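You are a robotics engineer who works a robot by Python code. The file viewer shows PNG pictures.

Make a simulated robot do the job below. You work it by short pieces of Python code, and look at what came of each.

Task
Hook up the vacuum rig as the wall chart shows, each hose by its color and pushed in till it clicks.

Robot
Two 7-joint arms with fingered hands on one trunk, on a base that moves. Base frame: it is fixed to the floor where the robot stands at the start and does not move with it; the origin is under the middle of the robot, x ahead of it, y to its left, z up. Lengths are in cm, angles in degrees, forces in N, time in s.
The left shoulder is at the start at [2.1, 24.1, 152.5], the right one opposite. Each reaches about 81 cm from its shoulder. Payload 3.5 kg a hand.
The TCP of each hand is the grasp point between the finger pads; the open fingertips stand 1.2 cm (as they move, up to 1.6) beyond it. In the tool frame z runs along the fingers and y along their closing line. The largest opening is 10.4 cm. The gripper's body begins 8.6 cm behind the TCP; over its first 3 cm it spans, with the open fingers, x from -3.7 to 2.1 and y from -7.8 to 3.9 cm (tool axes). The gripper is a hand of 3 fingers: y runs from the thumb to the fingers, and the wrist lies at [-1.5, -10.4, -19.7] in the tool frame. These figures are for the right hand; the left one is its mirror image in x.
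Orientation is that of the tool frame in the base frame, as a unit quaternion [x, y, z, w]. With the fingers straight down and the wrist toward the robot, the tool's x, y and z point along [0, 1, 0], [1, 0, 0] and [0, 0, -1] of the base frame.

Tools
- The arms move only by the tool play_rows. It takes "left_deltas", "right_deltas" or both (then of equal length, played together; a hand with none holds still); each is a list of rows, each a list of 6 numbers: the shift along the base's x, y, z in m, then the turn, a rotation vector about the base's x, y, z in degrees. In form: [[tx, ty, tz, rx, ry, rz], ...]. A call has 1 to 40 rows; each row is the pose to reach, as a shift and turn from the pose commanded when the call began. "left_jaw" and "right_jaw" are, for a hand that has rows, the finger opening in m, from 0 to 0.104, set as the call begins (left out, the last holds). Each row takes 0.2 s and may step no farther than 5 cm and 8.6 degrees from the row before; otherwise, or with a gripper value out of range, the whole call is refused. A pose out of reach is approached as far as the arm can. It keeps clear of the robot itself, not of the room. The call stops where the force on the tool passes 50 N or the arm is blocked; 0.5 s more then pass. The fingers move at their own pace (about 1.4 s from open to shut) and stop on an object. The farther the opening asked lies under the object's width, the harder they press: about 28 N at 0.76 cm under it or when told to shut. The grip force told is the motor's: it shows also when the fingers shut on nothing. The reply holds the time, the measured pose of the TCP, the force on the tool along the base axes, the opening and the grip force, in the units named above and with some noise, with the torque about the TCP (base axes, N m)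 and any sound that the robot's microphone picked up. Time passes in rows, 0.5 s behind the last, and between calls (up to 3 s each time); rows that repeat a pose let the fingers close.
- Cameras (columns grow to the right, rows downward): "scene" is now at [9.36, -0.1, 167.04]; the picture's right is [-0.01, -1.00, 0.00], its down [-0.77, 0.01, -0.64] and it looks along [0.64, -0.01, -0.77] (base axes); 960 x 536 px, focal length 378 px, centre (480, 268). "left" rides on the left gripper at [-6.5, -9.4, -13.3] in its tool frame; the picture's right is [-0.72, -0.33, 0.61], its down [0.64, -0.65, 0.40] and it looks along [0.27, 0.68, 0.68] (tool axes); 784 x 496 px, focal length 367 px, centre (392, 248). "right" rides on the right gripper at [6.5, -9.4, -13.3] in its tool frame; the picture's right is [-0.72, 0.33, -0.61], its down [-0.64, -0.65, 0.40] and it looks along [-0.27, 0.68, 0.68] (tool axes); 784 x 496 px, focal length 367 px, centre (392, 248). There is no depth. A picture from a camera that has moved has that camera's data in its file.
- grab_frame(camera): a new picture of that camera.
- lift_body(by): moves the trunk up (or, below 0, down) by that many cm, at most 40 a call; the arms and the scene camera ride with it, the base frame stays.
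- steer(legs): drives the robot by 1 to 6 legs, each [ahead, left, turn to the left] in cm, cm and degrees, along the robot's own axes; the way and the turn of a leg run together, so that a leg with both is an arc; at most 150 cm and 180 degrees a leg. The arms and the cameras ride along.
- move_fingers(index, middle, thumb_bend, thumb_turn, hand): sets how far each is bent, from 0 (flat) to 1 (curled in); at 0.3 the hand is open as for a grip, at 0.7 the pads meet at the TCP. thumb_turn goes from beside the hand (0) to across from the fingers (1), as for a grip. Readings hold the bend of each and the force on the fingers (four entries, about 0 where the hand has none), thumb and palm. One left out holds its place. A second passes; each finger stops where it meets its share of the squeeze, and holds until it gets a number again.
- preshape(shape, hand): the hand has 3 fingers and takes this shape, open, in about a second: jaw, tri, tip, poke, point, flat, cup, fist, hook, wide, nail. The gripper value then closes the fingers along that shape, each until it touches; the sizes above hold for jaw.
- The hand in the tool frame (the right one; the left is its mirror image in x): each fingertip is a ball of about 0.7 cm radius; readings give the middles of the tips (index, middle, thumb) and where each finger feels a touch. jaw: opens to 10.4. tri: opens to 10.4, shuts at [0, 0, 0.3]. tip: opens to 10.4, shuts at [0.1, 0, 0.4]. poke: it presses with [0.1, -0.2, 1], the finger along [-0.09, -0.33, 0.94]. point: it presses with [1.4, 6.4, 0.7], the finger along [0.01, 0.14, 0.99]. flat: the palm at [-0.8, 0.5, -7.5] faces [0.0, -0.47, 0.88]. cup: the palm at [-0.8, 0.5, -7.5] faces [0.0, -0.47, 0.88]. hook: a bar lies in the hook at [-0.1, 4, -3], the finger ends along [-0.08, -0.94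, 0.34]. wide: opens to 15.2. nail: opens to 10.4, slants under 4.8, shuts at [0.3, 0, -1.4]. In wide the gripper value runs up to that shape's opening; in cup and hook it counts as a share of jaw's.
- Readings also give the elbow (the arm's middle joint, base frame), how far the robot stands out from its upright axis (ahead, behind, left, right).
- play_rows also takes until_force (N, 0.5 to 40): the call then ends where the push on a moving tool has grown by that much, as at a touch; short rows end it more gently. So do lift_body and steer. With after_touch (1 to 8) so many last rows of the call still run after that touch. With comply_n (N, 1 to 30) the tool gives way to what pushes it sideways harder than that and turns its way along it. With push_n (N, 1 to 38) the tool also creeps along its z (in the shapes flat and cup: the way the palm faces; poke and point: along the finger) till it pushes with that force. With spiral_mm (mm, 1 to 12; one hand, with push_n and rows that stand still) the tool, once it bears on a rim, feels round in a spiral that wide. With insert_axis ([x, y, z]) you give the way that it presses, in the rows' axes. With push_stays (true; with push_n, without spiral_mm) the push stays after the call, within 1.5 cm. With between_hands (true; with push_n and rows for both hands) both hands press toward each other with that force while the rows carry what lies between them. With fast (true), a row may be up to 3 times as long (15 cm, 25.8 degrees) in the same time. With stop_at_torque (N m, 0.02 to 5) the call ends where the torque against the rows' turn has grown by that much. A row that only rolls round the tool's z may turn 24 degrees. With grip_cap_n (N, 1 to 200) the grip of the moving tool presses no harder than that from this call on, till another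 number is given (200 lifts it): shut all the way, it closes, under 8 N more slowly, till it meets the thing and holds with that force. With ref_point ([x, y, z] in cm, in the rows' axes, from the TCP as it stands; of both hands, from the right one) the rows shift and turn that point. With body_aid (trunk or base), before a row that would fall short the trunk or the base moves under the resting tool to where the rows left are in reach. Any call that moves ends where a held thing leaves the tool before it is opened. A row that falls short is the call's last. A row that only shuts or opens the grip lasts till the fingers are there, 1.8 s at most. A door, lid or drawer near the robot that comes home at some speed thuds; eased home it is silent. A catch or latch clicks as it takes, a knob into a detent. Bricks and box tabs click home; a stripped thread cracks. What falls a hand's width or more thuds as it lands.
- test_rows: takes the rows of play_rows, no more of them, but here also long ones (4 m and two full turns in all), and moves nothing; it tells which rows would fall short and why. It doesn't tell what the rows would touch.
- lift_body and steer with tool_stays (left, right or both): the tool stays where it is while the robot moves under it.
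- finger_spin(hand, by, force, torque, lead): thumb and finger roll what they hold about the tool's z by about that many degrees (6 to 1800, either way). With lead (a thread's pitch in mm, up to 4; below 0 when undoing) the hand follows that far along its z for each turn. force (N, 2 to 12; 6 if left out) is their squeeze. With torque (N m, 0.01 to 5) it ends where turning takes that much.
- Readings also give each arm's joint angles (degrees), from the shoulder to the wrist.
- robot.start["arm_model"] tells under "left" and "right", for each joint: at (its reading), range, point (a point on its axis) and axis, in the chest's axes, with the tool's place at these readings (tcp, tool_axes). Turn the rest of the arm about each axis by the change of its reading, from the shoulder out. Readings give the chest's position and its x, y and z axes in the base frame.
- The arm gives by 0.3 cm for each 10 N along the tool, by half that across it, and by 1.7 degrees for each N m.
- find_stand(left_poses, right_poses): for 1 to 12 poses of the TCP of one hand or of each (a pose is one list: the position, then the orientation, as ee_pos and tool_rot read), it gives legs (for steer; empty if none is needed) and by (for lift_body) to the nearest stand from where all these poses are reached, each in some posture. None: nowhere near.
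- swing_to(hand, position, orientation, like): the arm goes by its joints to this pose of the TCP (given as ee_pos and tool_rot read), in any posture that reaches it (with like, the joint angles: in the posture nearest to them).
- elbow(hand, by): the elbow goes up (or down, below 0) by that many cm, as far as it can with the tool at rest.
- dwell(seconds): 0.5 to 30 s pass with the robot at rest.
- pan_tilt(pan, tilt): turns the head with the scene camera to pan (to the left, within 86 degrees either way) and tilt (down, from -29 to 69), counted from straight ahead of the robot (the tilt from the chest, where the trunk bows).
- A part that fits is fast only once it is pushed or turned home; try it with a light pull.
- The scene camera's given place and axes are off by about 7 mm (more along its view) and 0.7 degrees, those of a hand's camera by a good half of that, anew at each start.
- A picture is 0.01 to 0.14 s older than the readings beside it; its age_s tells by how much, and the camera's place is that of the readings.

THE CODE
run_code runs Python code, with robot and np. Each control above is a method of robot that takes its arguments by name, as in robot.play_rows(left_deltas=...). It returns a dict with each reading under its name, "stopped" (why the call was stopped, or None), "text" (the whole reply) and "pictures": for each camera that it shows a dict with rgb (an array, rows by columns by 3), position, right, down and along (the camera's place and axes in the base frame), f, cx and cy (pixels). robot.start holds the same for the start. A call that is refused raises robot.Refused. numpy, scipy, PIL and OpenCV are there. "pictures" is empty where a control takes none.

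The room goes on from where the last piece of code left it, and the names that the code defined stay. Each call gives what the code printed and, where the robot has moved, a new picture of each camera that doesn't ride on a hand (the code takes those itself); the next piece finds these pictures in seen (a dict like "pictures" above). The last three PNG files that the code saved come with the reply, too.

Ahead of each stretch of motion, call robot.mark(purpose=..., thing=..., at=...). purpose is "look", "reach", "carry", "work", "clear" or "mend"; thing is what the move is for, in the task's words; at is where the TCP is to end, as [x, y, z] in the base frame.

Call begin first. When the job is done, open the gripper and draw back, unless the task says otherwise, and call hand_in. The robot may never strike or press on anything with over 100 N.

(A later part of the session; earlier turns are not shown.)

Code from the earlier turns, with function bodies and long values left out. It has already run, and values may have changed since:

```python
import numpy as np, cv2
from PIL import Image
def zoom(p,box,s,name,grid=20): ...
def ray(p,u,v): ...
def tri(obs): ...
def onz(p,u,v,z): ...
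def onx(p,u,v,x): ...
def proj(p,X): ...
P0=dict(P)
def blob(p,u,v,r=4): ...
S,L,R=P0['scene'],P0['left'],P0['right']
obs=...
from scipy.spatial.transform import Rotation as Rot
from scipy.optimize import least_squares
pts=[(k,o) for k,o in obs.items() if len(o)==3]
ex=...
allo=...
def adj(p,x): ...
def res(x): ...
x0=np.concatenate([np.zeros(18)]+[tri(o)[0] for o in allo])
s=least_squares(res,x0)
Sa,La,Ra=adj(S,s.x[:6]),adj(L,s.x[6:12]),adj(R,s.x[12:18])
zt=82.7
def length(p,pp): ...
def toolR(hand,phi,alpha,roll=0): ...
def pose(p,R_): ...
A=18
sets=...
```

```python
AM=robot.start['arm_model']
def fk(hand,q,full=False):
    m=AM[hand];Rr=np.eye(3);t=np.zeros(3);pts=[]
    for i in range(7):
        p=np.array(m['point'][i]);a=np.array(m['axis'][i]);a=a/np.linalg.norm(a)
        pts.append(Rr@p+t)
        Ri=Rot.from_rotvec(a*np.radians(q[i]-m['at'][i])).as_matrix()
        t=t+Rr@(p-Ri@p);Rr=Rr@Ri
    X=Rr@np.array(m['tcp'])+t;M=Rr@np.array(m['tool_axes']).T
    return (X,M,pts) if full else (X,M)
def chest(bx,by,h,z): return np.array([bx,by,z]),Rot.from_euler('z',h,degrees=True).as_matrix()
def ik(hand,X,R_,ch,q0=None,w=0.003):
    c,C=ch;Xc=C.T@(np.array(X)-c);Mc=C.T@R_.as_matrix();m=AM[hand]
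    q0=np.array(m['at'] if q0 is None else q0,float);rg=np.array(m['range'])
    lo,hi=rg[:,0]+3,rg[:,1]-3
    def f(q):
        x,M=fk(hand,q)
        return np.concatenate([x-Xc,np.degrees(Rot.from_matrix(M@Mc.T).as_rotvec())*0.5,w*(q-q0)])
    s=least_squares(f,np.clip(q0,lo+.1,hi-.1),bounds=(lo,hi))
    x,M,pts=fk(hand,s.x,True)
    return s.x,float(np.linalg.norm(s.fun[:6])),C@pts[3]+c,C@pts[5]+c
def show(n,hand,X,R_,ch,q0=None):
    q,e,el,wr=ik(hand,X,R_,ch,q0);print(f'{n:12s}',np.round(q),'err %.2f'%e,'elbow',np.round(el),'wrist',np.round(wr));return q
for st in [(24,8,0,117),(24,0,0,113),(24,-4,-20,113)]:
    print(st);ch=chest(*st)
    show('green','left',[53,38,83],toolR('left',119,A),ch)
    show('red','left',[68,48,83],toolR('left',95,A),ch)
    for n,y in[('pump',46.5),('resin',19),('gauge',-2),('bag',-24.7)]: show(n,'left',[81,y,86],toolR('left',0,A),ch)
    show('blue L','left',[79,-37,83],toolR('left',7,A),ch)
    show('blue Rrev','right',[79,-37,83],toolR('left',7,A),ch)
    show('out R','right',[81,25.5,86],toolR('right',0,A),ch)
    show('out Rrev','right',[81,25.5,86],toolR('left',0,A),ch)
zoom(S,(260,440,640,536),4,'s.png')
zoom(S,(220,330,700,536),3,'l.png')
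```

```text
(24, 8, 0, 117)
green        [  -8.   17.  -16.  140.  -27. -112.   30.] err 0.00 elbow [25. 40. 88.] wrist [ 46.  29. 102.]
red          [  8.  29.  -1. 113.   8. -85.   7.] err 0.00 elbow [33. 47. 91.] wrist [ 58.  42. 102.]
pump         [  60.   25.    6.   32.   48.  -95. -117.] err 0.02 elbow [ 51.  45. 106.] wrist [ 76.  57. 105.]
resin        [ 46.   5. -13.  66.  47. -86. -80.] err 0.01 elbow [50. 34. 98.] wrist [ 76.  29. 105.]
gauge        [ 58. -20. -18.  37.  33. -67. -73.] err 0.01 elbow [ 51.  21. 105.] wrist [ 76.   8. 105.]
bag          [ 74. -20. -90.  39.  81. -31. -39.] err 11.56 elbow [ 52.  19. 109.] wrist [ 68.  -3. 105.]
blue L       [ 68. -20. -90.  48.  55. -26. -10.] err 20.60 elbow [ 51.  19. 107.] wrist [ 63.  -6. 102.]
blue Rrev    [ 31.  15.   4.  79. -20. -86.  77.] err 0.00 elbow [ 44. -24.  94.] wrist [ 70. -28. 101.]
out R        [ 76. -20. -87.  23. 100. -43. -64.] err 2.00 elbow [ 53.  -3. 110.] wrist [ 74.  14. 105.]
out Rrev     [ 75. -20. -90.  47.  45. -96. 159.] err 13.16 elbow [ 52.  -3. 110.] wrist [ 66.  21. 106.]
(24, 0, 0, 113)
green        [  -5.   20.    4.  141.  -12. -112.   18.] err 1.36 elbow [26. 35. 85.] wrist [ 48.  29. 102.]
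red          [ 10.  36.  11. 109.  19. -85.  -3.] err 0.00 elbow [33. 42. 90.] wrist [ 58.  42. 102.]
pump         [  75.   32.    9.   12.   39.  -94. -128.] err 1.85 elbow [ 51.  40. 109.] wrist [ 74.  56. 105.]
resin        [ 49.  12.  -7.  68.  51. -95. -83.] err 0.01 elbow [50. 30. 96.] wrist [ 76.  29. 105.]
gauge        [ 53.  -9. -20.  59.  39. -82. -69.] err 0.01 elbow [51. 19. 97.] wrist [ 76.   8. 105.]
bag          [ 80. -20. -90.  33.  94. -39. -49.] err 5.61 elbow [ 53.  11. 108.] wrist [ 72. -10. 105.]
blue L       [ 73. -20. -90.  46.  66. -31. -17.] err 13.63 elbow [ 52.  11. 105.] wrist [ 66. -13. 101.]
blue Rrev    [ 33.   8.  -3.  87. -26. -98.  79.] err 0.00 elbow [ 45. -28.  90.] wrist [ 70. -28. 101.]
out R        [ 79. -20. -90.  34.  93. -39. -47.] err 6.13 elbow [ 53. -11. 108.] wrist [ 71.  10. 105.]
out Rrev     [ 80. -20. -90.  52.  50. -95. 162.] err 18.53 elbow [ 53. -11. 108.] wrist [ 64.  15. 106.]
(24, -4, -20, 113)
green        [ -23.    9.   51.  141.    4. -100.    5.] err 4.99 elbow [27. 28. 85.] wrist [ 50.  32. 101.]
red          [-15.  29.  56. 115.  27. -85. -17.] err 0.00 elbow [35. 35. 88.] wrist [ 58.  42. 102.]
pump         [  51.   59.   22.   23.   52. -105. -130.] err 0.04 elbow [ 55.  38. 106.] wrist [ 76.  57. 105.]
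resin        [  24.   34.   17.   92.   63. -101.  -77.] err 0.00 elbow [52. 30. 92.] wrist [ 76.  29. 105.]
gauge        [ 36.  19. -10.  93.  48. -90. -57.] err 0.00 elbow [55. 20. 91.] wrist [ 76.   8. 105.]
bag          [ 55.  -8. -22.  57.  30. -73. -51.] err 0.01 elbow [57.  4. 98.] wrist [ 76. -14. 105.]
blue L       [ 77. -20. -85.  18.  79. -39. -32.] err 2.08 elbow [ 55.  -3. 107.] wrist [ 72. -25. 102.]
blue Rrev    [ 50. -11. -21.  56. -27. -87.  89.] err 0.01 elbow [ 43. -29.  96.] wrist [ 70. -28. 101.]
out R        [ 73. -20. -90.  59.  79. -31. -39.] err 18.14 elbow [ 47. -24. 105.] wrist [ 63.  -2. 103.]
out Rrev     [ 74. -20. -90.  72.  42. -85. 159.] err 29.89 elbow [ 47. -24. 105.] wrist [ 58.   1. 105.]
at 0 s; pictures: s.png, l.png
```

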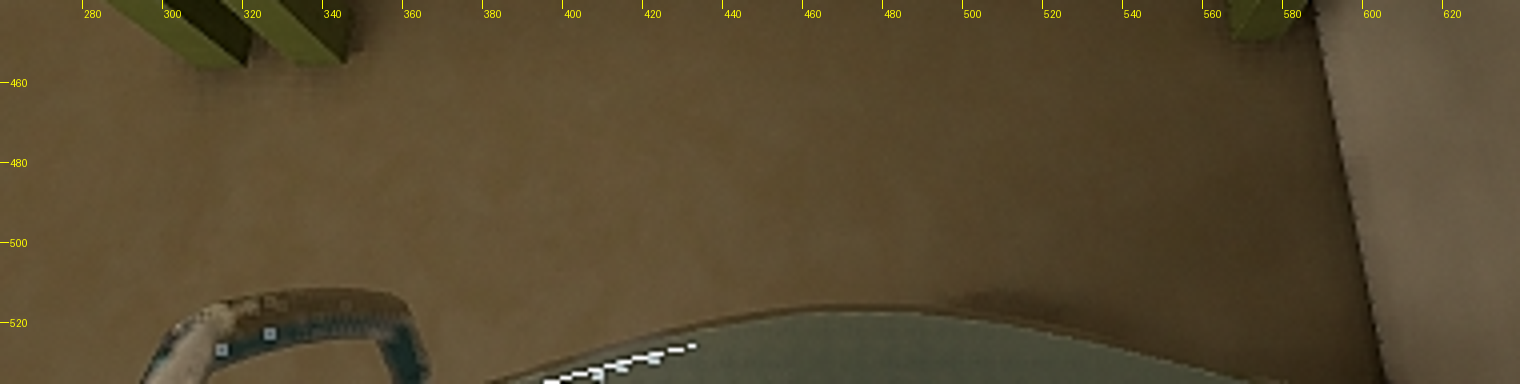

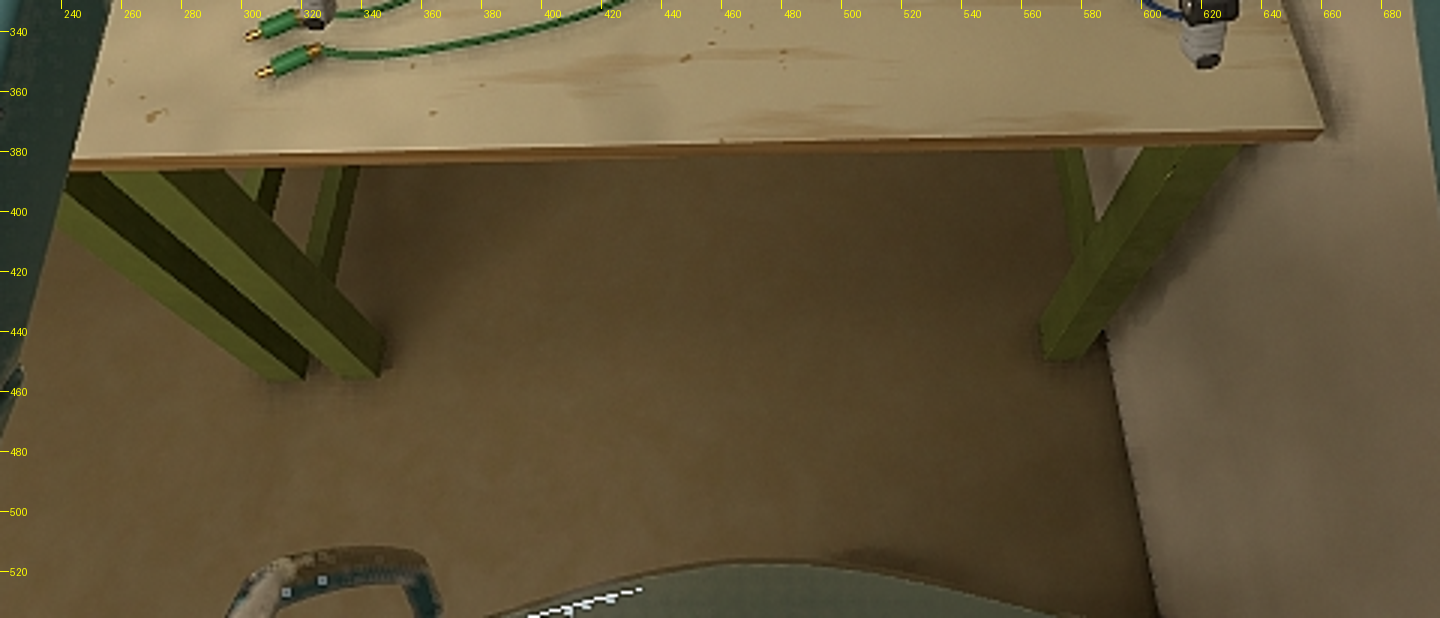

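```python
from scipy.interpolate import PchipInterpolator, CubicSpline
from scipy.spatial.transform import Slerp
A=14
ST={'r':robot.start}
def upd(r):
    if 'left_ee_pos' in r: ST['r']=r
    return r
def cur(h): r=ST['r'];return np.array(r[h+'_ee_pos'],float),Rot.from_quat(r[h+'_tool_rot'])
def brief(r,h):
    print('t',r['time'],'stopped',r['stopped'])
    for k in['ee_pos','tool_rot','ft_force','moment','grip_width','grasp_force','finger forces','fingertips','joint angles','elbow']: print('  ',h,k,r[h+'_'+k])
    for l in r['text'].split('\n'):
        if not(l.startswith('left_') or l.startswith('right_') or l.startswith('time') or l.startswith('trunk') or l.startswith('head')): print('  ',l)
def rows(h,wps,n=None,vs=3.5,ws=6.5,start=None):
    p0,R0=cur(h) if start is None else start
    K=np.array([np.zeros(6)]+[np.concatenate([np.array(p,float)-p0,np.degrees((R_*R0.inv()).as_rotvec())]) for p,R_ in wps])
    d=np.diff(K,axis=0);seg=np.maximum(np.linalg.norm(d[:,:3],axis=1)/vs,np.linalg.norm(d[:,3:],axis=1)/ws)+1e-3
    T=np.concatenate([[0],np.cumsum(seg)]);f=PchipInterpolator(T,K)
    N=n or max(2,int(np.ceil(T[-1]*1.3))+1)
    while True:
        u=np.arange(1,N+1)/N;s=0.45*u+0.55*(3*u**2-2*u**3)
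        Q=f(s*T[-1]);D=np.diff(np.vstack([np.zeros(6),Q]),axis=0)
        if n or(np.linalg.norm(D[:,:3],axis=1).max()<4.8 and np.linalg.norm(D[:,3:],axis=1).max()<8.3):break
        N+=1
    Q[:,:3]/=100
    return Q.tolist()
PICS=[]
def snap(c,tag=''):
    r=robot.grab_frame(camera=c);upd(r);p=r['pictures'][c];p=dict(p);p['cam']=c;p['tag']=tag;PICS.append(p);return p
def leg(x,y,h):
    bx,by,bh=ST['r']['robot x, y, heading'];t=np.radians(h-bh);c,s=np.cos(np.radians(bh)),np.sin(np.radians(bh))
    d=np.array([[c,s],[-s,c]])@[x-bx,y-by]
    V=np.eye(2) if abs(t)<1e-4 else np.array([[np.sin(t)/t,-(1-np.cos(t))/t],[(1-np.cos(t))/t,np.sin(t)/t]])
    ab=np.linalg.solve(V,d);return [float(ab[0]),float(ab[1]),float(h-bh)]
S1=(25,-3.5,-35)
ch=chest(*S1,116.5)
q=show('blue','left',[79.5,-37.3,82.5],toolR('left',7,A),ch)
q=show('blue hov','left',[75,-32,97],toolR('left',7,A),ch,q)
C=ch[1];hov=C.T@(np.array([74,-31,98.])-ch[0])+[0,0,152.5];print(hov)
Lw=[(hov,toolR('left',7+35,A))]
pr,Rr=cur('right')
Rw=[(pr+[0,5,4],Rot.from_euler('y',-10,degrees=True)*Rr)]
show('rpark','right',*Rw[0],chest(0,0,0,152.5))
lr=rows('left',Lw);rr=rows('right',Rw,n=len(lr));print(len(lr))
print(robot.test_rows(left_deltas=lr,right_deltas=rr)['text'])
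print(leg(*S1))
```

```text
blue         [ 56.  -9. -20.  40.  20. -57. -34.] err 0.01 elbow [ 58.  -5. 102.] wrist [ 75. -27. 102.]
blue hov     [ 52.  -4. -20.  82.  19. -92. -24.] err 0.00 elbow [ 59.  -2. 100.] wrist [ 70. -22. 117.]
[ 55.91   5.58 134.  ]
rpark        [  14.   -4.  -26.  141.  -18. -112.   14.] err 0.87 elbow [ 12. -21. 124.] wrist [ 24. -14. 148.]
11
every row is in reach
left fingertips at the last pose, as now bent (base frame): [[59.4, 0.9, 133.6], [60.7, 1.9, 133.9], [52.0, 10.0, 133.8]]
right fingertips at the last pose, as now bent (base frame): [[42.8, -12.0, 131.2], [42.9, -13.7, 131.1], [31.2, -12.6, 129.3]]
[25.27904163789727, 4.140895258692136, -34.8]
at 0 s; pictures: scene
```

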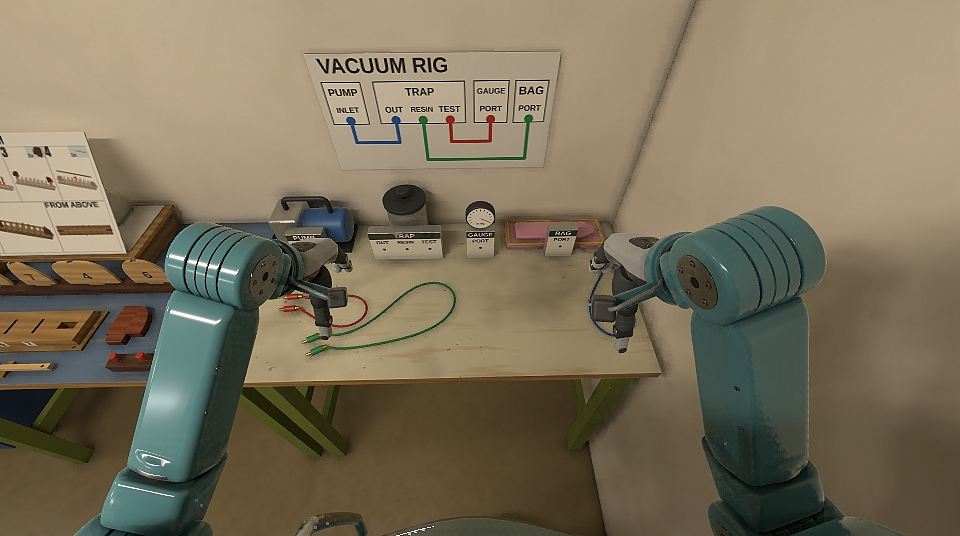

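```python
for c in['scene','left','right']:
    p=dict(P0[c]);p['cam']=c;p['tag']='start';PICS.append(p)
Rw=[(pr+[1.5,5,4],Rot.from_euler('y',-10,degrees=True)*Rr)]
rr=rows('right',Rw,n=len(lr))
robot.mark(purpose='reach',thing='blue hose, first plug',at=[79.5,-37.3,82.5])
r=upd(robot.play_rows(left_deltas=lr,right_deltas=rr,left_jaw=0.034,right_jaw=0.034))
brief(r,'left');brief(r,'right')
a=snap('left','a1');b=snap('right','a1');c=snap('scene','a1')
Image.fromarray(a['rgb']).save('l.png');Image.fromarray(b['rgb']).save('r.png')
```

```text
t 2.9 stopped None
   left ee_pos [56.02, 5.57, 134.18]
   left tool_rot [0.927, 0.355, 0.112, -0.043]
   left ft_force [0.2, 0.6, 0.1]
   left moment [-0.03, -0.04, 0.01]
   left grip_width 3.27
   left grasp_force 0.0
   left finger forces [0.0, 0.0, 0.0, 0.0, 0.1, 0.0]
   left fingertips [[-0.58, 2.36, 0.39], [1.07, 2.46, 0.44], [-0.01, -2.45, 0.31]]
   left joint angles [60.0, 10.5, -40.1, 86.2, 38.1, -87.0, -7.2]
   left elbow [29.17, 27.91, 139.3]
   left joints allow a turn about the tool's z of: [70.0, -110.0]
   right joints allow a turn about the tool's z of: [20.0, -260.0]
   robot x, y, heading: [0.04, 0.14, -0.2]
   stands out: [61.0, 24.0, 34.9, 36.4]
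   chest position: [0.08, 0.0, 152.66]
   chest axes: [[1.0, 0.0, -0.0039], [0.0, 1.0, -0.0002], [0.0039, 0.0002, 1.0]]
t 2.9 stopped None
   right ee_pos [38.57, -12.61, 130.44]
   right tool_rot [0.706, 0.704, 0.058, 0.061]
   right ft_force [-0.4, 0.3, 0.0]
   right moment [-0.04, 0.03, 0.01]
   right grip_width 3.34
   right grasp_force 0.1
   right finger forces [0.0, 0.1, 0.0, 0.1, 0.1, 0.1]
   right fingertips [[0.67, 2.39, 0.4], [-1.14, 2.47, 0.45], [-0.03, -2.53, 0.3]]
   right joint angles [24.0, 13.0, -34.0, 140.1, -3.2, -114.2, 34.7]
   right elbow [16.15, -29.23, 126.32]
   left joints allow a turn about the tool's z of: [70.0, -110.0]
   right joints allow a turn about the tool's z of: [20.0, -260.0]
   robot x, y, heading: [0.04, 0.14, -0.2]
   stands out: [61.0, 24.0, 34.9, 36.4]
   chest position: [0.08, 0.0, 152.66]
   chest axes: [[1.0, 0.0, -0.0039], [0.0, 1.0, -0.0002], [0.0039, 0.0002, 1.0]]
at 3 s; pictures: scene, l.png, r.png
```

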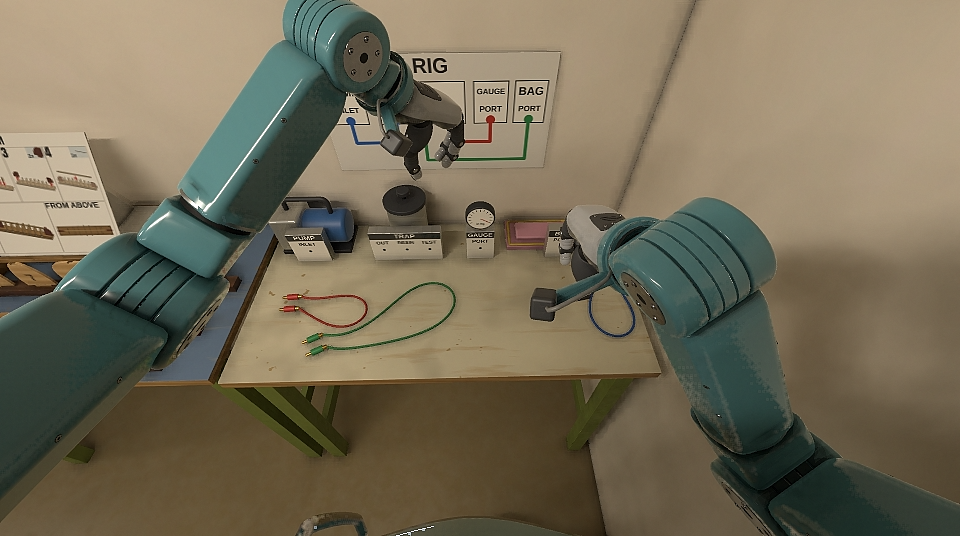

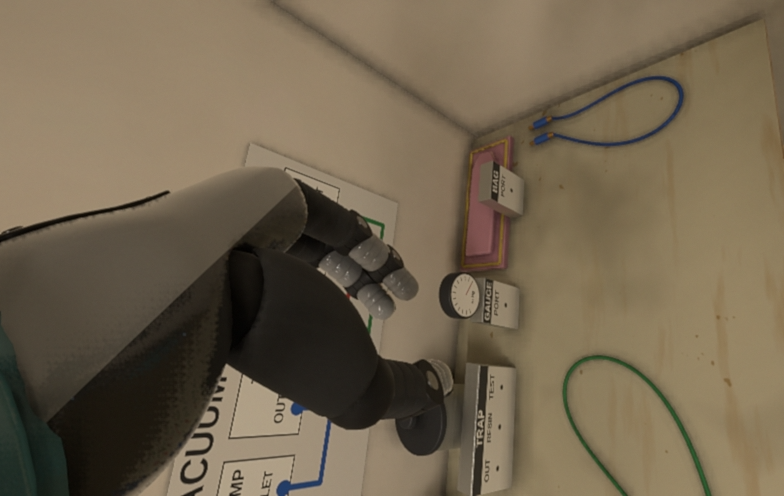

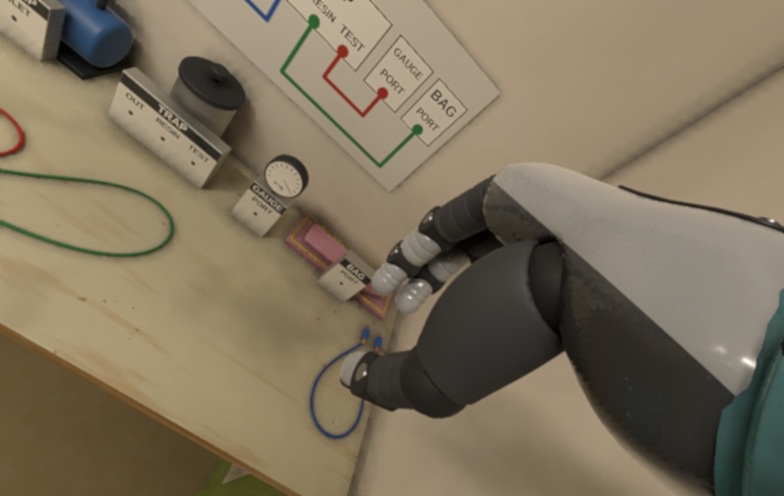

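```python
# features: ports, chart dots
F={'OUT':[83.5,25.7,85.7],'RESIN':[83.5,19.2,85.7],'TEST':[83.5,12.6,85.7],'GAUGE':[83.5,-2,85.7],'BAG':[83.5,-25,85.7],'PUMP':[83.5,47,85.7]}
OB=[] # (pic index, feature, u, v, sigma)
def addport(i,k,u,v,r=3,sg=0.35):
    for _ in range(2): u,v=blob(PICS[i],u,v,r)
    OB[:]=[o for o in OB if not(o[0]==i and o[1]==k)];OB.append((i,k,u,v,sg));return round(u,1),round(v,1)
for k,o in obs.items():
    for p,u,v in o: addport({id(S):0,id(L):1,id(R):2}[id(p)],k,u,v)
print([(i,p['cam'],p['tag']) for i,p in enumerate(PICS)])
for k,o in obs.items(): addport(5,k,*o[0][1:])
print(addport(5,'PUMP',311.5,251))
zoom(PICS[3],(440,100,700,496),3,'l.png');zoom(PICS[4],(0,0,440,380),3,'r.png');zoom(PICS[5],(260,190,400,370),6,'s.png')
```

```text
[(0, 'scene', 'start'), (1, 'left', 'start'), (2, 'right', 'start'), (3, 'left', 'a1'), (4, 'right', 'a1'), (5, 'scene', 'a1')]
(310.1, 250.7)
at 3 s; pictures: l.png, r.png, s.png
```

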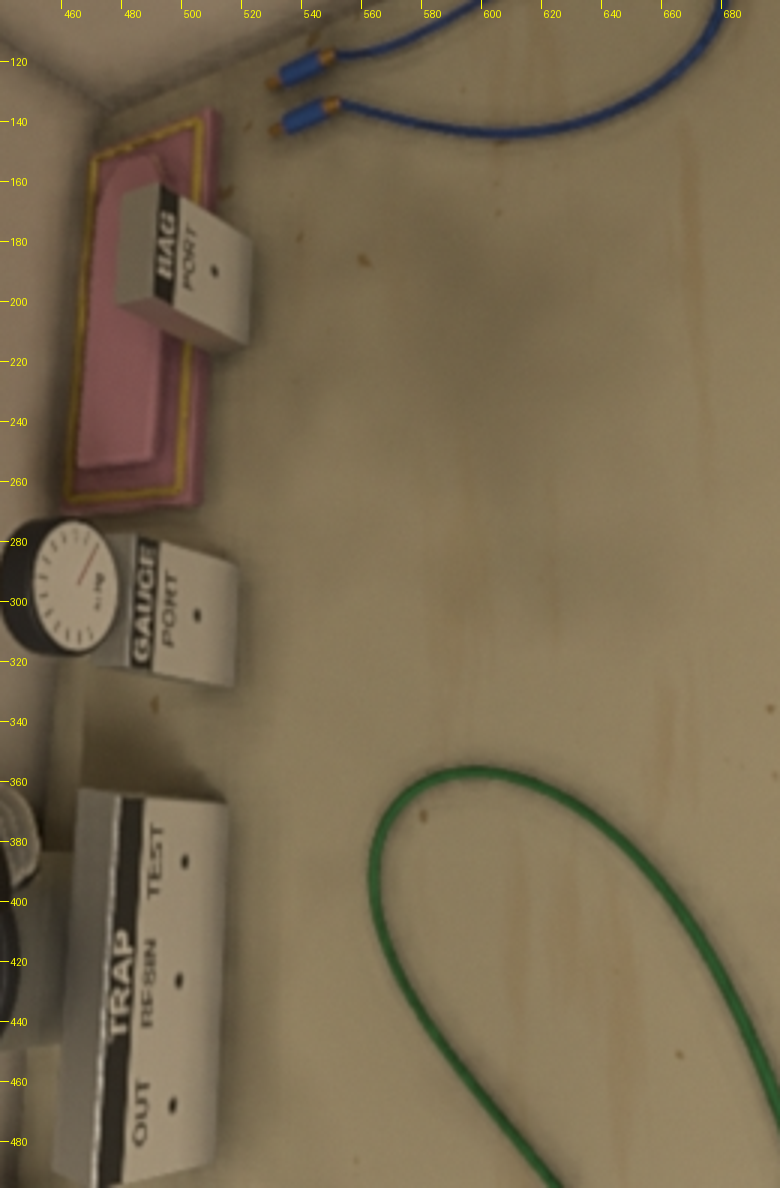

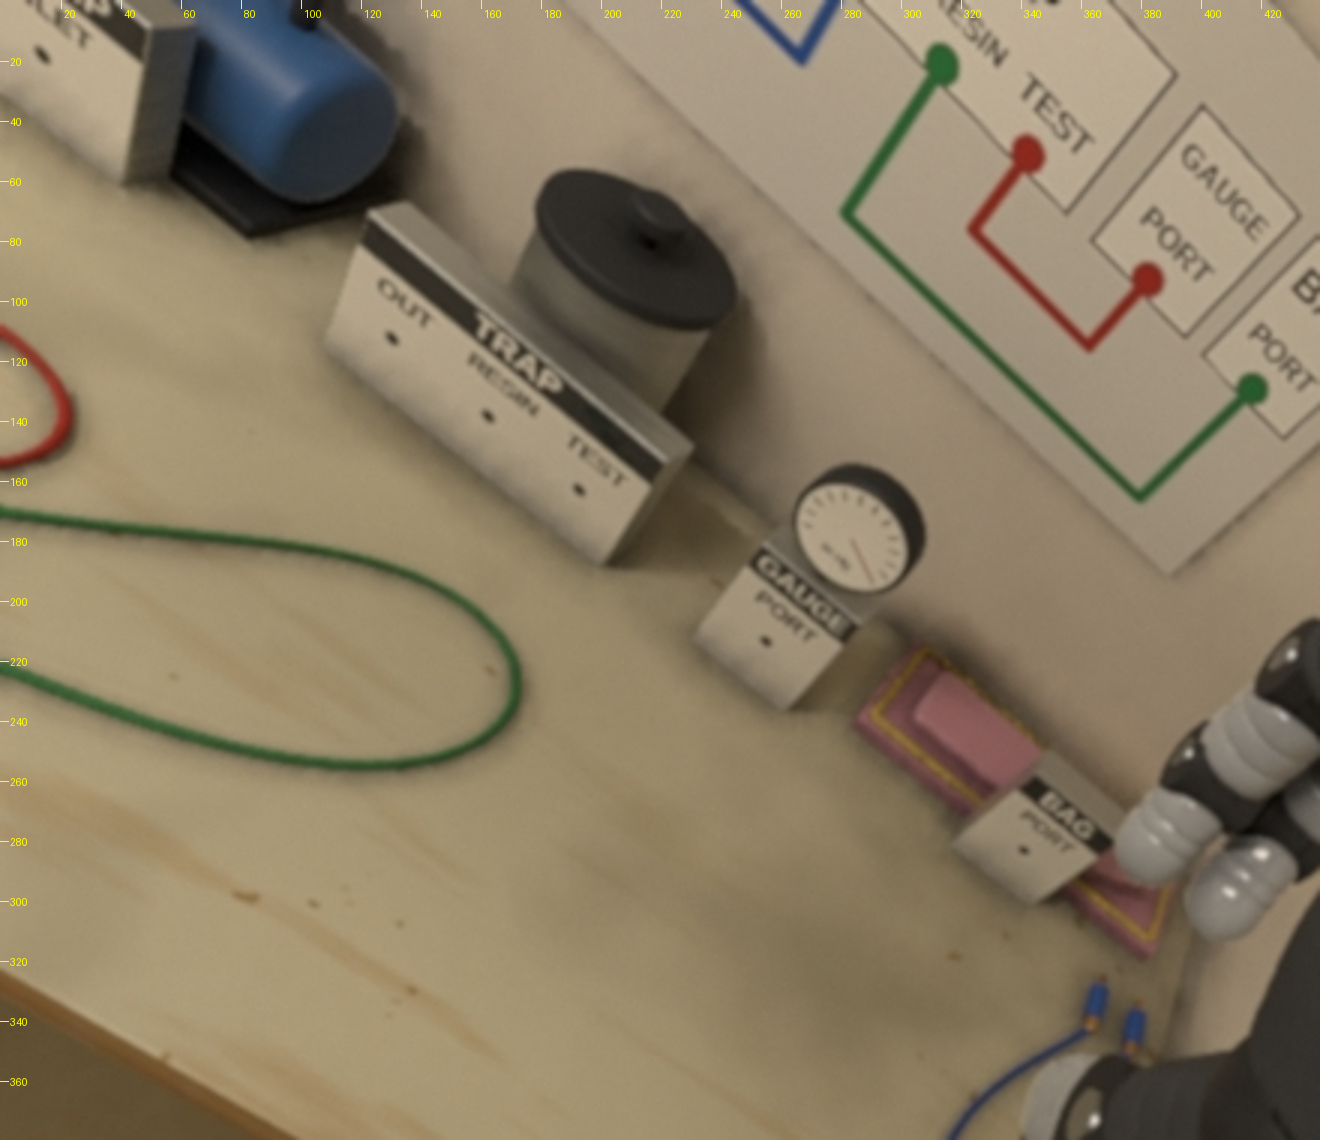

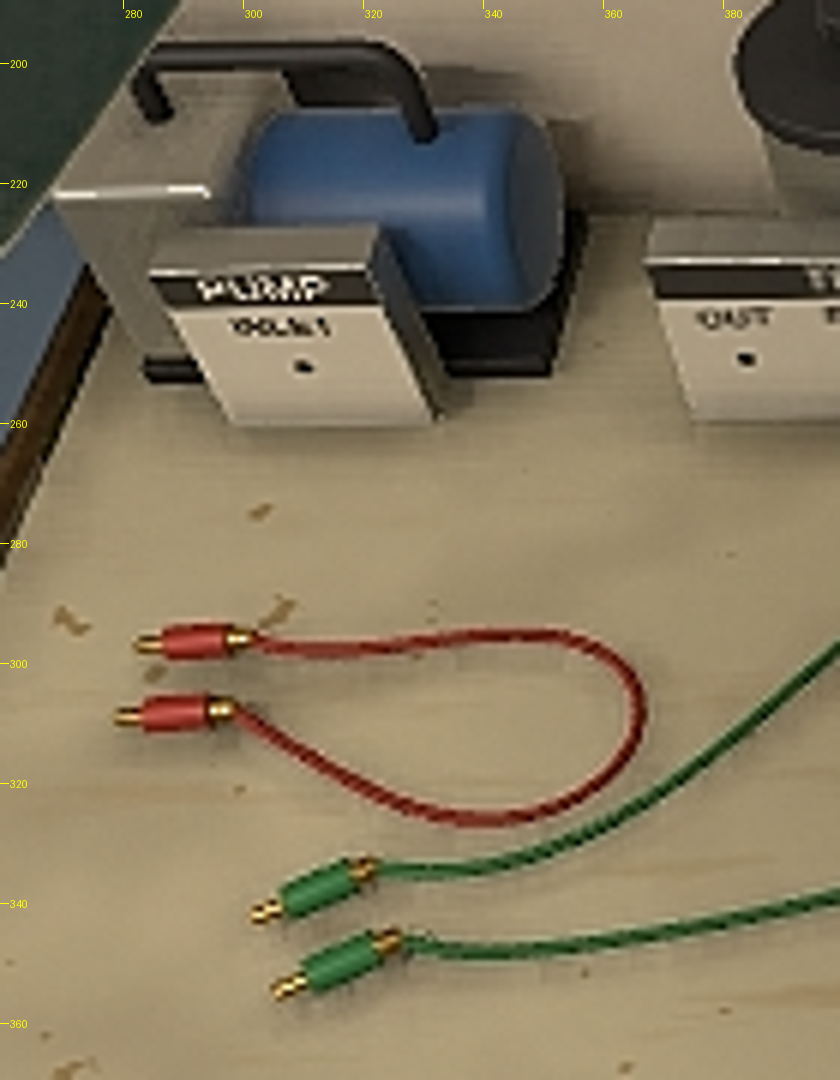

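```python
for k,(u,v) in {'BAG':(511,190),'GAUGE':(505.3,304.8),'TEST':(501,387),'RESIN':(499,426.5),'OUT':(497,468)}.items(): addport(3,k,u,v,4)
for k,(u,v) in {'PUMP':(13.7,18),'OUT':(130.3,112.3),'RESIN':(162.3,138),'TEST':(192.7,162.7),'GAUGE':(255,213.3),'BAG':(340.7,282.7)}.items(): addport(4,k,u,v,4)
F['s1']=[71.8,8,81.5];F['s2']=[76.5,-24,81.5]
for i,u,v in[(0,445.3,290.3),(1,539.5,200.8),(2,193,147.3),(3,580.7,371.5),(4,163,223)]: print(addport(i,'s1',u,v,3,0.5))
for i,u,v in[(0,563,277.3),(2,345.5,254),(3,560.7,186.3),(4,317.7,318.3)]: print(addport(i,'s2',u,v,3,0.5))
def dot(p,u,v,col,r=9):
    u0,v0=int(round(u)),int(round(v));w=p['rgb'][v0-r:v0+r+1,u0-r:u0+r+1].astype(float)
    m={'g':w[...,1]-w[...,0],'r':w[...,0]-w[...,1],'b':w[...,2]-w[...,0]}[col];m=(m>(m.max()+np.percentile(m,20))/2).astype(np.uint8)
    m=cv2.resize(m,None,fx=1,fy=1);dt=cv2.distanceTransform(m,cv2.DIST_L2,5);k=np.clip(dt-0.6*dt.max(),0,None)
    yy,xx=np.mgrid[v0-r:v0+r+1,u0-r:u0+r+1];return float((k*xx).sum()/k.sum()),float((k*yy).sum()/k.sum())
for k,col,X,oo in[('dB','g',[99,-14.6,116.7],[(0,528.7,118.7),(2,458.5,50),(4,417,129)]),('dR','g',[99,12.3,116.7],[(0,423,120),(4,313,21)]),('dP','b',[99,30,116.7],[(0,351,121),(1,256.5,94),(3,298,409)]),('dO','b',[99,19,116.7],[(0,396.5,120.3),(1,300.5,39)]),('dG','r',[99,-5,116.7],[(0,490.5,119),(4,382,92.5)])]:
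    F[k]=X
    for i,u,v in oo:
        if k=='dP' and i==3: continue
        OB.append((i,k,*dot(PICS[i],u,v,col),0.7))
CAL={c:np.zeros(6) for c in['scene','left','right']};PC={}
def cam(p,x=None,e=None):
    x=CAL[p['cam']] if x is None else x
    if e is not None: x=x+e
    B=np.column_stack([p['right'],p['down'],p['along']]);U,_,Vt=np.linalg.svd(B);B=U@Vt
    q=dict(p);q['position']=np.array(p['position'])+B@x[:3];B2=B@Rot.from_rotvec(np.radians(x[3:])).as_matrix()
    q['right'],q['down'],q['along']=B2.T;return q
def BA(extra=None,verbose=True):
    ks=[k for k in F if sum(o[1]==k for o in OB)>=1];ims=sorted({o[0] for o in OB});cs=['scene','left','right']
    x0=np.concatenate([CAL[c] for c in cs]+[np.array(F[k],float) for k in ks]+[np.zeros(6*len(ims))])
    sg={'scene':[.45,.45,.8,.45,.45,.45],'left':[.28,.28,.45,.27,.27,.27],'right':[.28,.28,.45,.27,.27,.27]}
    n=18+3*len(ks);F0=x0[18:n].copy()
    def f(x):
        r=[x[6*j:6*j+6]/sg[c] for j,c in enumerate(cs)]+[(x[18:n]-F0)/10]
        cm={}
        for j,i in enumerate(ims):
            e=x[n+6*j:n+6*j+6];r.append(e/[.04,.04,.04,.07,.07,.07]);c=cs.index(PICS[i]['cam']);cm[i]=cam(PICS[i],x[6*c:6*c+6],e)
        X={k:x[18+3*j:21+3*j] for j,k in enumerate(ks)}
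        for i,k,u,v,s in OB: r.append((proj(cm[i],X[k])-[u,v])/s)
        pz=np.array([X[k][2] for k in['OUT','RESIN','TEST','GAUGE','BAG','PUMP']]);r.append((pz-pz.mean())/0.05)
        px=np.array([X[k][0] for k in['OUT','RESIN','TEST']]);r.append(np.array([(px[0]+px[2]-2*px[1])/0.02]))
        tz=np.array([X[k][2] for k in ks if k[0]=='s']);r.append((tz-tz.mean())/0.03)
        if extra: r.append(np.atleast_1d(extra(X)))
        return np.concatenate(r)
    s=least_squares(f,x0,loss='soft_l1',f_scale=2.0);x=s.x
    cov=np.linalg.inv(s.jac.T@s.jac);sd=np.sqrt(np.diag(cov))
    for j,c in enumerate(cs): CAL[c]=x[6*j:6*j+6]
    for j,k in enumerate(ks): F[k]=x[18+3*j:21+3*j]
    for j,i in enumerate(ims): PC[i]=x[n+6*j:n+6*j+6]
    if verbose:
        print('cost',round(s.cost,1),'nobs',len(OB))
        for j,c in enumerate(cs): print(c,CAL[c],sd[6*j:6*j+6])
        for j,k in enumerate(ks): print(k,F[k],sd[18+3*j:21+3*j])
        for i,k,u,v,s_ in OB:
            e=proj(cam(PICS[i],None,PC[i]),F[k])-[u,v]
            if np.abs(e).max()>2.5*s_: print('  big',i,k,e)
BA()
zt=F['s1'][2]
c3=cam(PICS[3])
print('blue',onz(c3,530,143,zt+.8),onz(c3,553,133.7,zt+.8),onz(c3,529,128,zt+.8),onz(c3,552,118,zt+.8))
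print('wall edge',onz(c3,475,135,zt),onz(c3,765,18,zt),onz(cam(S),661,372,zt),onz(cam(S),246,383,zt),onz(cam(S),590,447,0),onz(cam(S),605,534,0))
```

```text
(447.5, 287.0)
(538.7, 199.0)
(194.9, 146.8)
(580.6, 371.2)
(164.6, 222.9)
(563.0, 276.9)
(346.0, 254.1)
(560.7, 186.4)
(317.9, 318.4)
cost 28.1 nobs 51
scene [ 0.29  0.07  0.74 -0.02  0.46  0.11] [0.38 0.39 0.46 0.22 0.22 0.19]
left [-0.15 -0.11  0.21  0.2  -0.19 -0.04] [0.25 0.21 0.3  0.2  0.2  0.18]
right [ 0.09  0.06 -0.21 -0.1   0.13 -0.23] [0.22 0.22 0.28 0.19 0.18 0.17]
OUT [83.45 25.38 86.05] [0.81 0.44 0.83]
RESIN [83.5  18.85 86.06] [0.8  0.36 0.82]
TEST [83.55 12.34 86.06] [0.8  0.29 0.82]
GAUGE [83.67 -2.22 86.06] [0.78 0.2  0.82]
BAG [ 83.82 -25.37  86.06] [0.78 0.35 0.83]
PUMP [83.27 46.43 86.06] [0.84 0.71 0.82]
s1 [71.89  7.62 81.94] [0.65 0.23 0.88]
s2 [ 75.71 -25.71  81.94] [0.69 0.35 0.88]
dB [ 99.18 -14.55 117.  ] [1.31 0.3  0.58]
dR [ 98.85  11.92 116.97] [1.38 0.38 0.63]
dP [ 98.34  29.84 117.04] [1.14 0.49 0.51]
dO [ 98.73  18.69 116.98] [1.12 0.36 0.5 ]
dG [ 98.85  -4.97 117.11] [1.5  0.26 0.68]
  big 5 BAG [-0.72 -1.21]
  big 0 s1 [-2.18  2.17]
blue [ 82.25 -36.84  82.74] [ 77.23 -37.12  82.74] [ 82.65 -40.55  82.74] [ 77.55 -40.81  82.74]
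Traceback (most recent call last):
  File "code10", line 57, in <module>
    print('wall edge',onz(c3,475,135,zt),onz(c3,765,18,zt),onz(cam(S),661,372,zt),onz(cam(S),246,383,zt),onz(cam(S),590,447,0),onz(cam(S),605,534,0))
                                                               ~~~^^^
  File "code10", line 19, in cam
    x=CAL[p['cam']] if x is None else x
          ~^^^^^^^
KeyError: 'cam'
at 3 s; pictures: none, as the robot has not moved
```

```python
OB[:]=[o for o in OB if not((o[0]==5 and o[1]=='BAG') or (o[0]==0 and o[1]=='s1'))]
c0=cam(PICS[0])
print('wall edge',onz(c3,475,135,zt),onz(c3,765,18,zt),onz(c0,661,372,zt),onz(c0,246,383,zt),onz(c0,590,447,0),onz(c0,605,534,0))
S1=(25,-3,-35)
# clearance of the right arm at that stand
c_,C=chest(*S1,0)
for n,p in[('fingers',[43,-15.5,0]),('wrist',[25,-23,0]),('elbow',[16,-36.4,0])]: print(n,C@p+c_)
r=upd(robot.steer(legs=[leg(*S1)]))
brief(r,'left');print(r['right_ee_pos'],r['right_elbow'])
a=snap('left','a2');b=snap('right','a2');c=snap('scene','a2')
Image.fromarray(a['rgb']).save('l.png');Image.fromarray(b['rgb']).save('r.png')
```

```text
wall edge [ 98.14 -45.11  81.94] [ 46.69 -44.22  81.94] [ 46.84 -44.4   81.94] [45.78 52.56 81.94] [ 50.89 -47.24   0.  ] [ 21.56 -46.68   0.  ]
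fingers [ 51.33 -40.36   0.  ]
wrist [ 32.29 -36.18   0.  ]
elbow [ 17.23 -41.99   0.  ]
t 5.3 stopped None
   left ee_pos [74.34, -30.36, 134.1]
   left tool_rot [0.991, 0.066, 0.119, -0.008]
   left ft_force [0.7, 0.0, 0.5]
   left moment [0.03, 0.03, 0.01]
   left grip_width 3.27
   left grasp_force 0.1
   left finger forces [0.0, 0.0, 0.1, 0.0, 0.1, 0.1]
   left fingertips [[-0.58, 2.36, 0.39], [1.07, 2.46, 0.44], [-0.01, -2.45, 0.31]]
   left joint angles [60.0, 10.6, -40.1, 86.3, 38.1, -87.0, -7.1]
   left elbow [64.75, 3.26, 139.25]
   robot x, y, heading: [25.05, -3.4, -34.4]
   stands out: [61.1, 24.0, 34.9, 36.4]
   chest position: [25.13, -3.14, 152.54]
   chest axes: [[0.8238, -0.5669, -0.0048], [0.5669, 0.8238, 0.0], [0.004, -0.0027, 1.0]]
[49.5, -35.22, 130.54] [21.81, -36.35, 126.53]
at 5 s; pictures: scene, l.png, r.png
```

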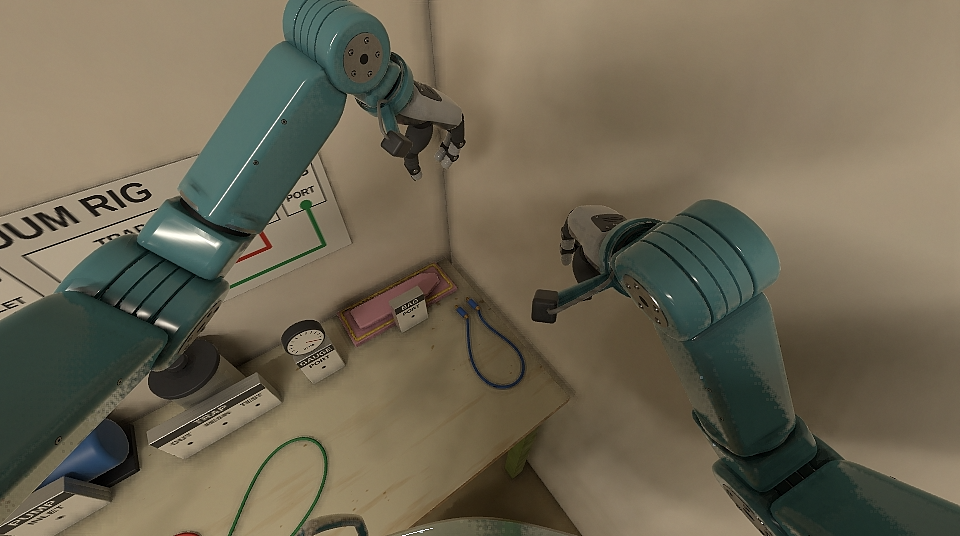

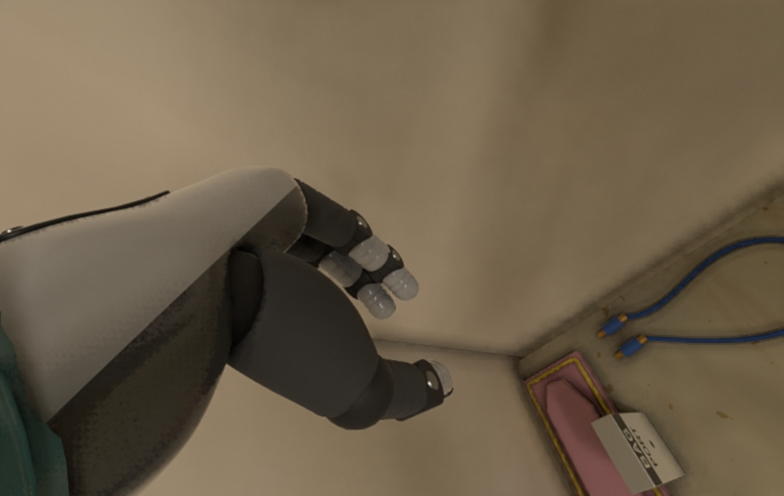

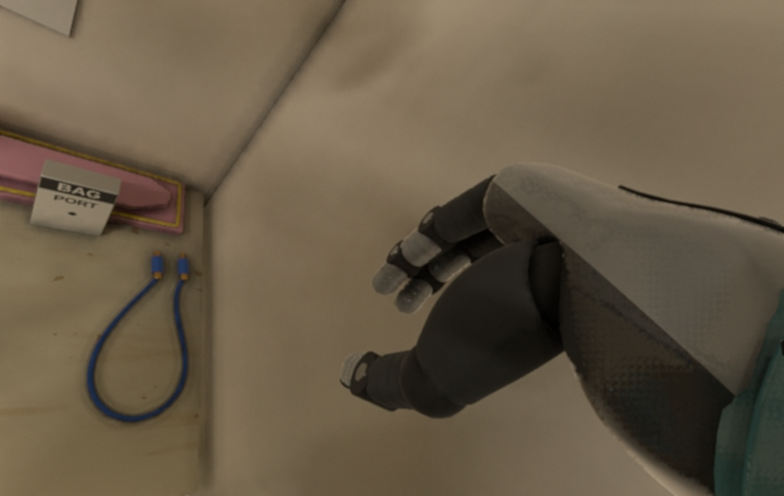

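```python
r=upd(robot.lift_body(by=-35))
brief(r,'left');print(r['right_ee_pos'],r['right_elbow'],r['trunk travel left (down, up)'])
a=snap('left','a3');b=snap('right','a3');c=snap('scene','a3')
Image.fromarray(a['rgb']).save('l.png');Image.fromarray(b['rgb']).save('r.png')
```

```text
t 10.1 stopped None
   left ee_pos [74.23, -30.3, 99.23]
   left tool_rot [0.991, 0.064, 0.12, -0.008]
   left ft_force [0.2, -0.4, 0.8]
   left moment [0.0, 0.0, 0.02]
   left grip_width 3.27
   left grasp_force 0.2
   left finger forces [0.0, 0.0, 0.0, 0.0, 0.1, 0.0]
   left fingertips [[-0.58, 2.36, 0.39], [1.07, 2.46, 0.44], [-0.01, -2.45, 0.31]]
   left joint angles [62.8, 12.0, -38.3, 101.5, 35.9, -95.5, -1.8]
   left elbow [68.54, 1.91, 101.61]
   robot x, y, heading: [25.08, -3.4, -34.4]
   stands out: [61.0, 24.0, 35.2, 32.4]
   chest position: [29.49, -6.15, 117.67]
   chest axes: [[0.814, -0.5605, -0.1524], [0.5671, 0.8236, 0.0], [0.1256, -0.0865, 0.9883]]
   the right hand was carried 1.1 cm aside
[50.45, -35.83, 92.12] [23.88, -32.76, 88.15] [-27.0, 48.4]
at 10 s; pictures: scene, l.png, r.png
```

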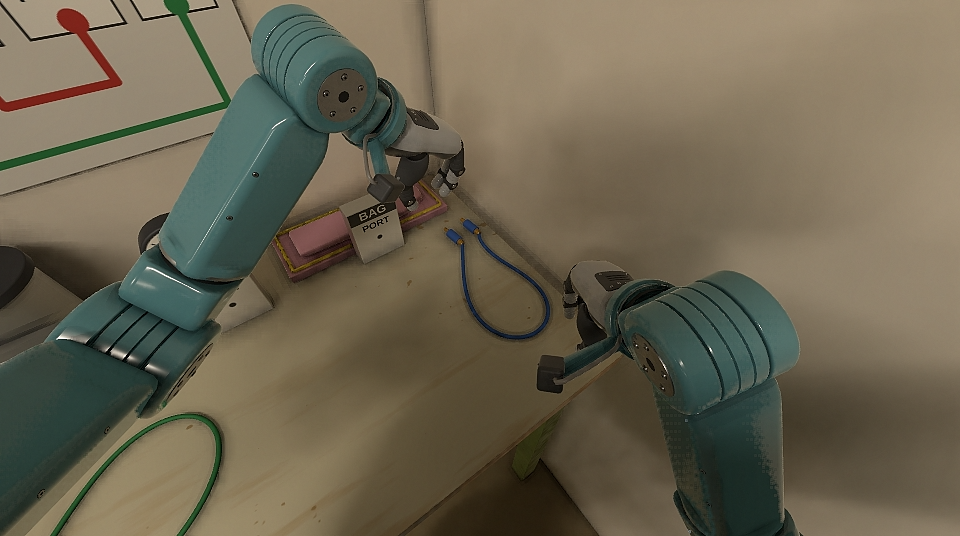

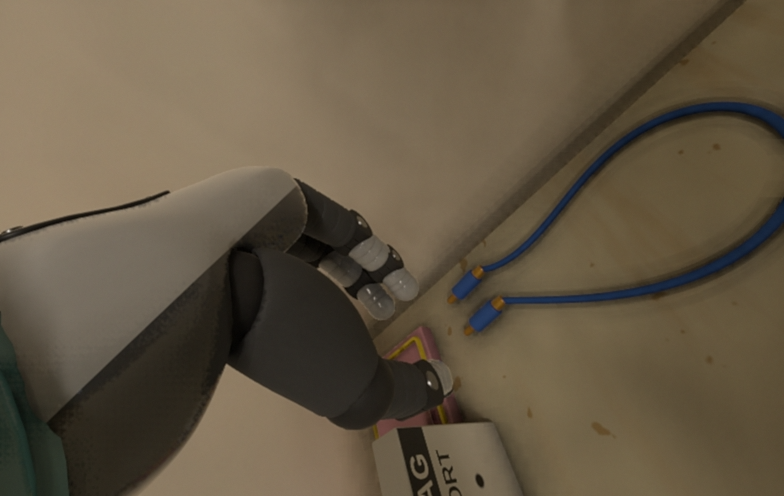

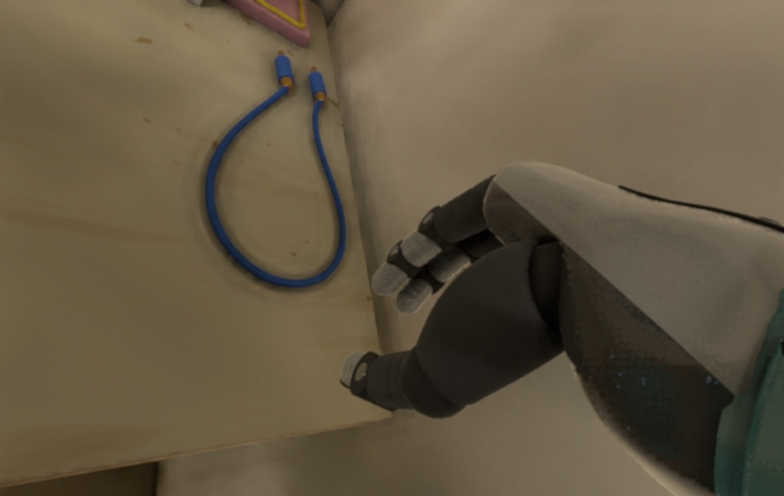

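```python
def track(i,k,size=0.45,sg=0.4,search=5,mind=12):
    p=PICS[i];c=cam(p);d=(F[k]-c['position'])@c['along']
    if d<5: return None
    u,v=proj(c,F[k]);H,W=p['rgb'].shape[:2];r=int(np.clip(np.ceil(size/d*c['f']*1.2+1.5),3,16));m=r+search+2
    if not(m<u<W-m and m<v<H-m): return None
    g=p['rgb'].astype(np.float32).mean(2);s=max(0.8,size/d*c['f']*0.55)
    dog=cv2.GaussianBlur(g,(0,0),2.2*s)-cv2.GaussianBlur(g,(0,0),s)
    u0,v0=int(round(u)),int(round(v));w=dog[v0-search:v0+search+1,u0-search:u0+search+1];j=np.unravel_index(w.argmax(),w.shape)
    uu,vv=u0-search+j[1],v0-search+j[0]
    if np.median(g[vv-r:vv+r+1,uu-r:uu+r+1])<50 or w.max()<mind/4: return None
    for _ in range(3): uu,vv=blob(p,uu,vv,r)
    return uu,vv,round(float(w.max()),1),np.round([uu-u,vv-v],1),r
def auto(ii,keys=None,add=True,search=5,name='t.png'):
    tiles=[]
    for i in ii:
        for k in keys or [k for k in F if k[0]!='d']:
            t=track(i,k,0.25 if k[0]=='s' else 0.42,search=search,mind=5 if k[0]=='s' else 20)
            if t is None: continue
            print(i,PICS[i]['cam'],k,np.round(t[:2],1),t[2:])
            if add: OB[:]=[o for o in OB if not(o[0]==i and o[1]==k)];OB.append((i,k,t[0],t[1],0.7 if k[0]=='s' else 0.4))
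            w=cv2.getRectSubPix(PICS[i]['rgb'],(41,41),(float(t[0]),float(t[1])));w=cv2.resize(w,(164,164),interpolation=cv2.INTER_CUBIC)
            cv2.putText(w,f'{i} {k}',(2,12),0,0.45,(255,255,0),1);cv2.circle(w,(82,82),2,(255,0,0),-1);tiles.append(w)
    if tiles:
        while len(tiles)%7: tiles.append(np.zeros_like(tiles[0]))
        Image.fromarray(np.vstack([np.hstack(tiles[j:j+7]) for j in range(0,len(tiles),7)])).save(name)
print([(i,p['cam'],p['tag']) for i,p in enumerate(PICS)])
auto(range(6,12),search=6)
zoom(PICS[9],(430,250,530,350),10,'l.png',10);zoom(PICS[11],(430,205,500,260),14,'s.png',10)
```

```text
[(0, 'scene', 'start'), (1, 'left', 'start'), (2, 'right', 'start'), (3, 'left', 'a1'), (4, 'right', 'a1'), (5, 'scene', 'a1'), (6, 'left', 'a2'), (7, 'right', 'a2'), (8, 'scene', 'a2'), (9, 'left', 'a3'), (10, 'right', 'a3'), (11, 'scene', 'a3')]
6 left BAG [650.9 444.1] (11.8, array([0.3, 0.9]), 6)
6 left s2 [720.5 414.1] (6.9, array([-1.9, -0.3]), 4)
7 right BAG [ 71.8 213.3] (27.8, array([-2.7,  0.4]), 6)
7 right s2 [ 58.2 277.8] (7.2, array([-2.2,  0.8]), 4)
8 scene OUT [189.5 442.6] (46.8, array([-0.7,  0.6]), 5)
8 scene RESIN [224.6 423. ] (45.5, array([-0.4,  0.9]), 4)
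8 scene TEST [257.3 404.3] (42.3, array([-0.3,  0.8]), 4)
8 scene GAUGE [323.5 366.6] (42.4, array([-0.3,  0.8]), 4)
8 scene BAG [410.3 312.7] (35.2, array([-2.8, -2.3]), 4)
8 scene PUMP [ 60.  516.9] (38.1, array([-0.7,  1. ]), 5)
8 scene s1 [303.  437.6] (24.0, array([-2.2, -5.2]), 3)
8 scene s2 [432.3 346.6] (11.1, array([-0.3,  0.6]), 3)
9 left BAG [479.3 480.3] (34.1, array([-0.9,  6.1]), 9)
9 left s2 [598.5 428.2] (7.7, array([-1.5,  4.3]), 6)
10 right s2 [143.3  40.1] (9.0, array([-2.2,  1.4]), 6)
11 scene GAUGE [232.2 304.4] (42.4, array([-2.6,  1. ]), 6)
11 scene BAG [379.4 236.2] (41.1, array([-1.9,  0.4]), 5)
11 scene s1 [189.2 426.4] (14.7, array([-2.5,  3.6]), 4)
11 scene s2 [408.9 282.3] (10.9, array([-1.3,  0.8]), 4)
at 10 s; pictures: t.png, l.png, s.png
```

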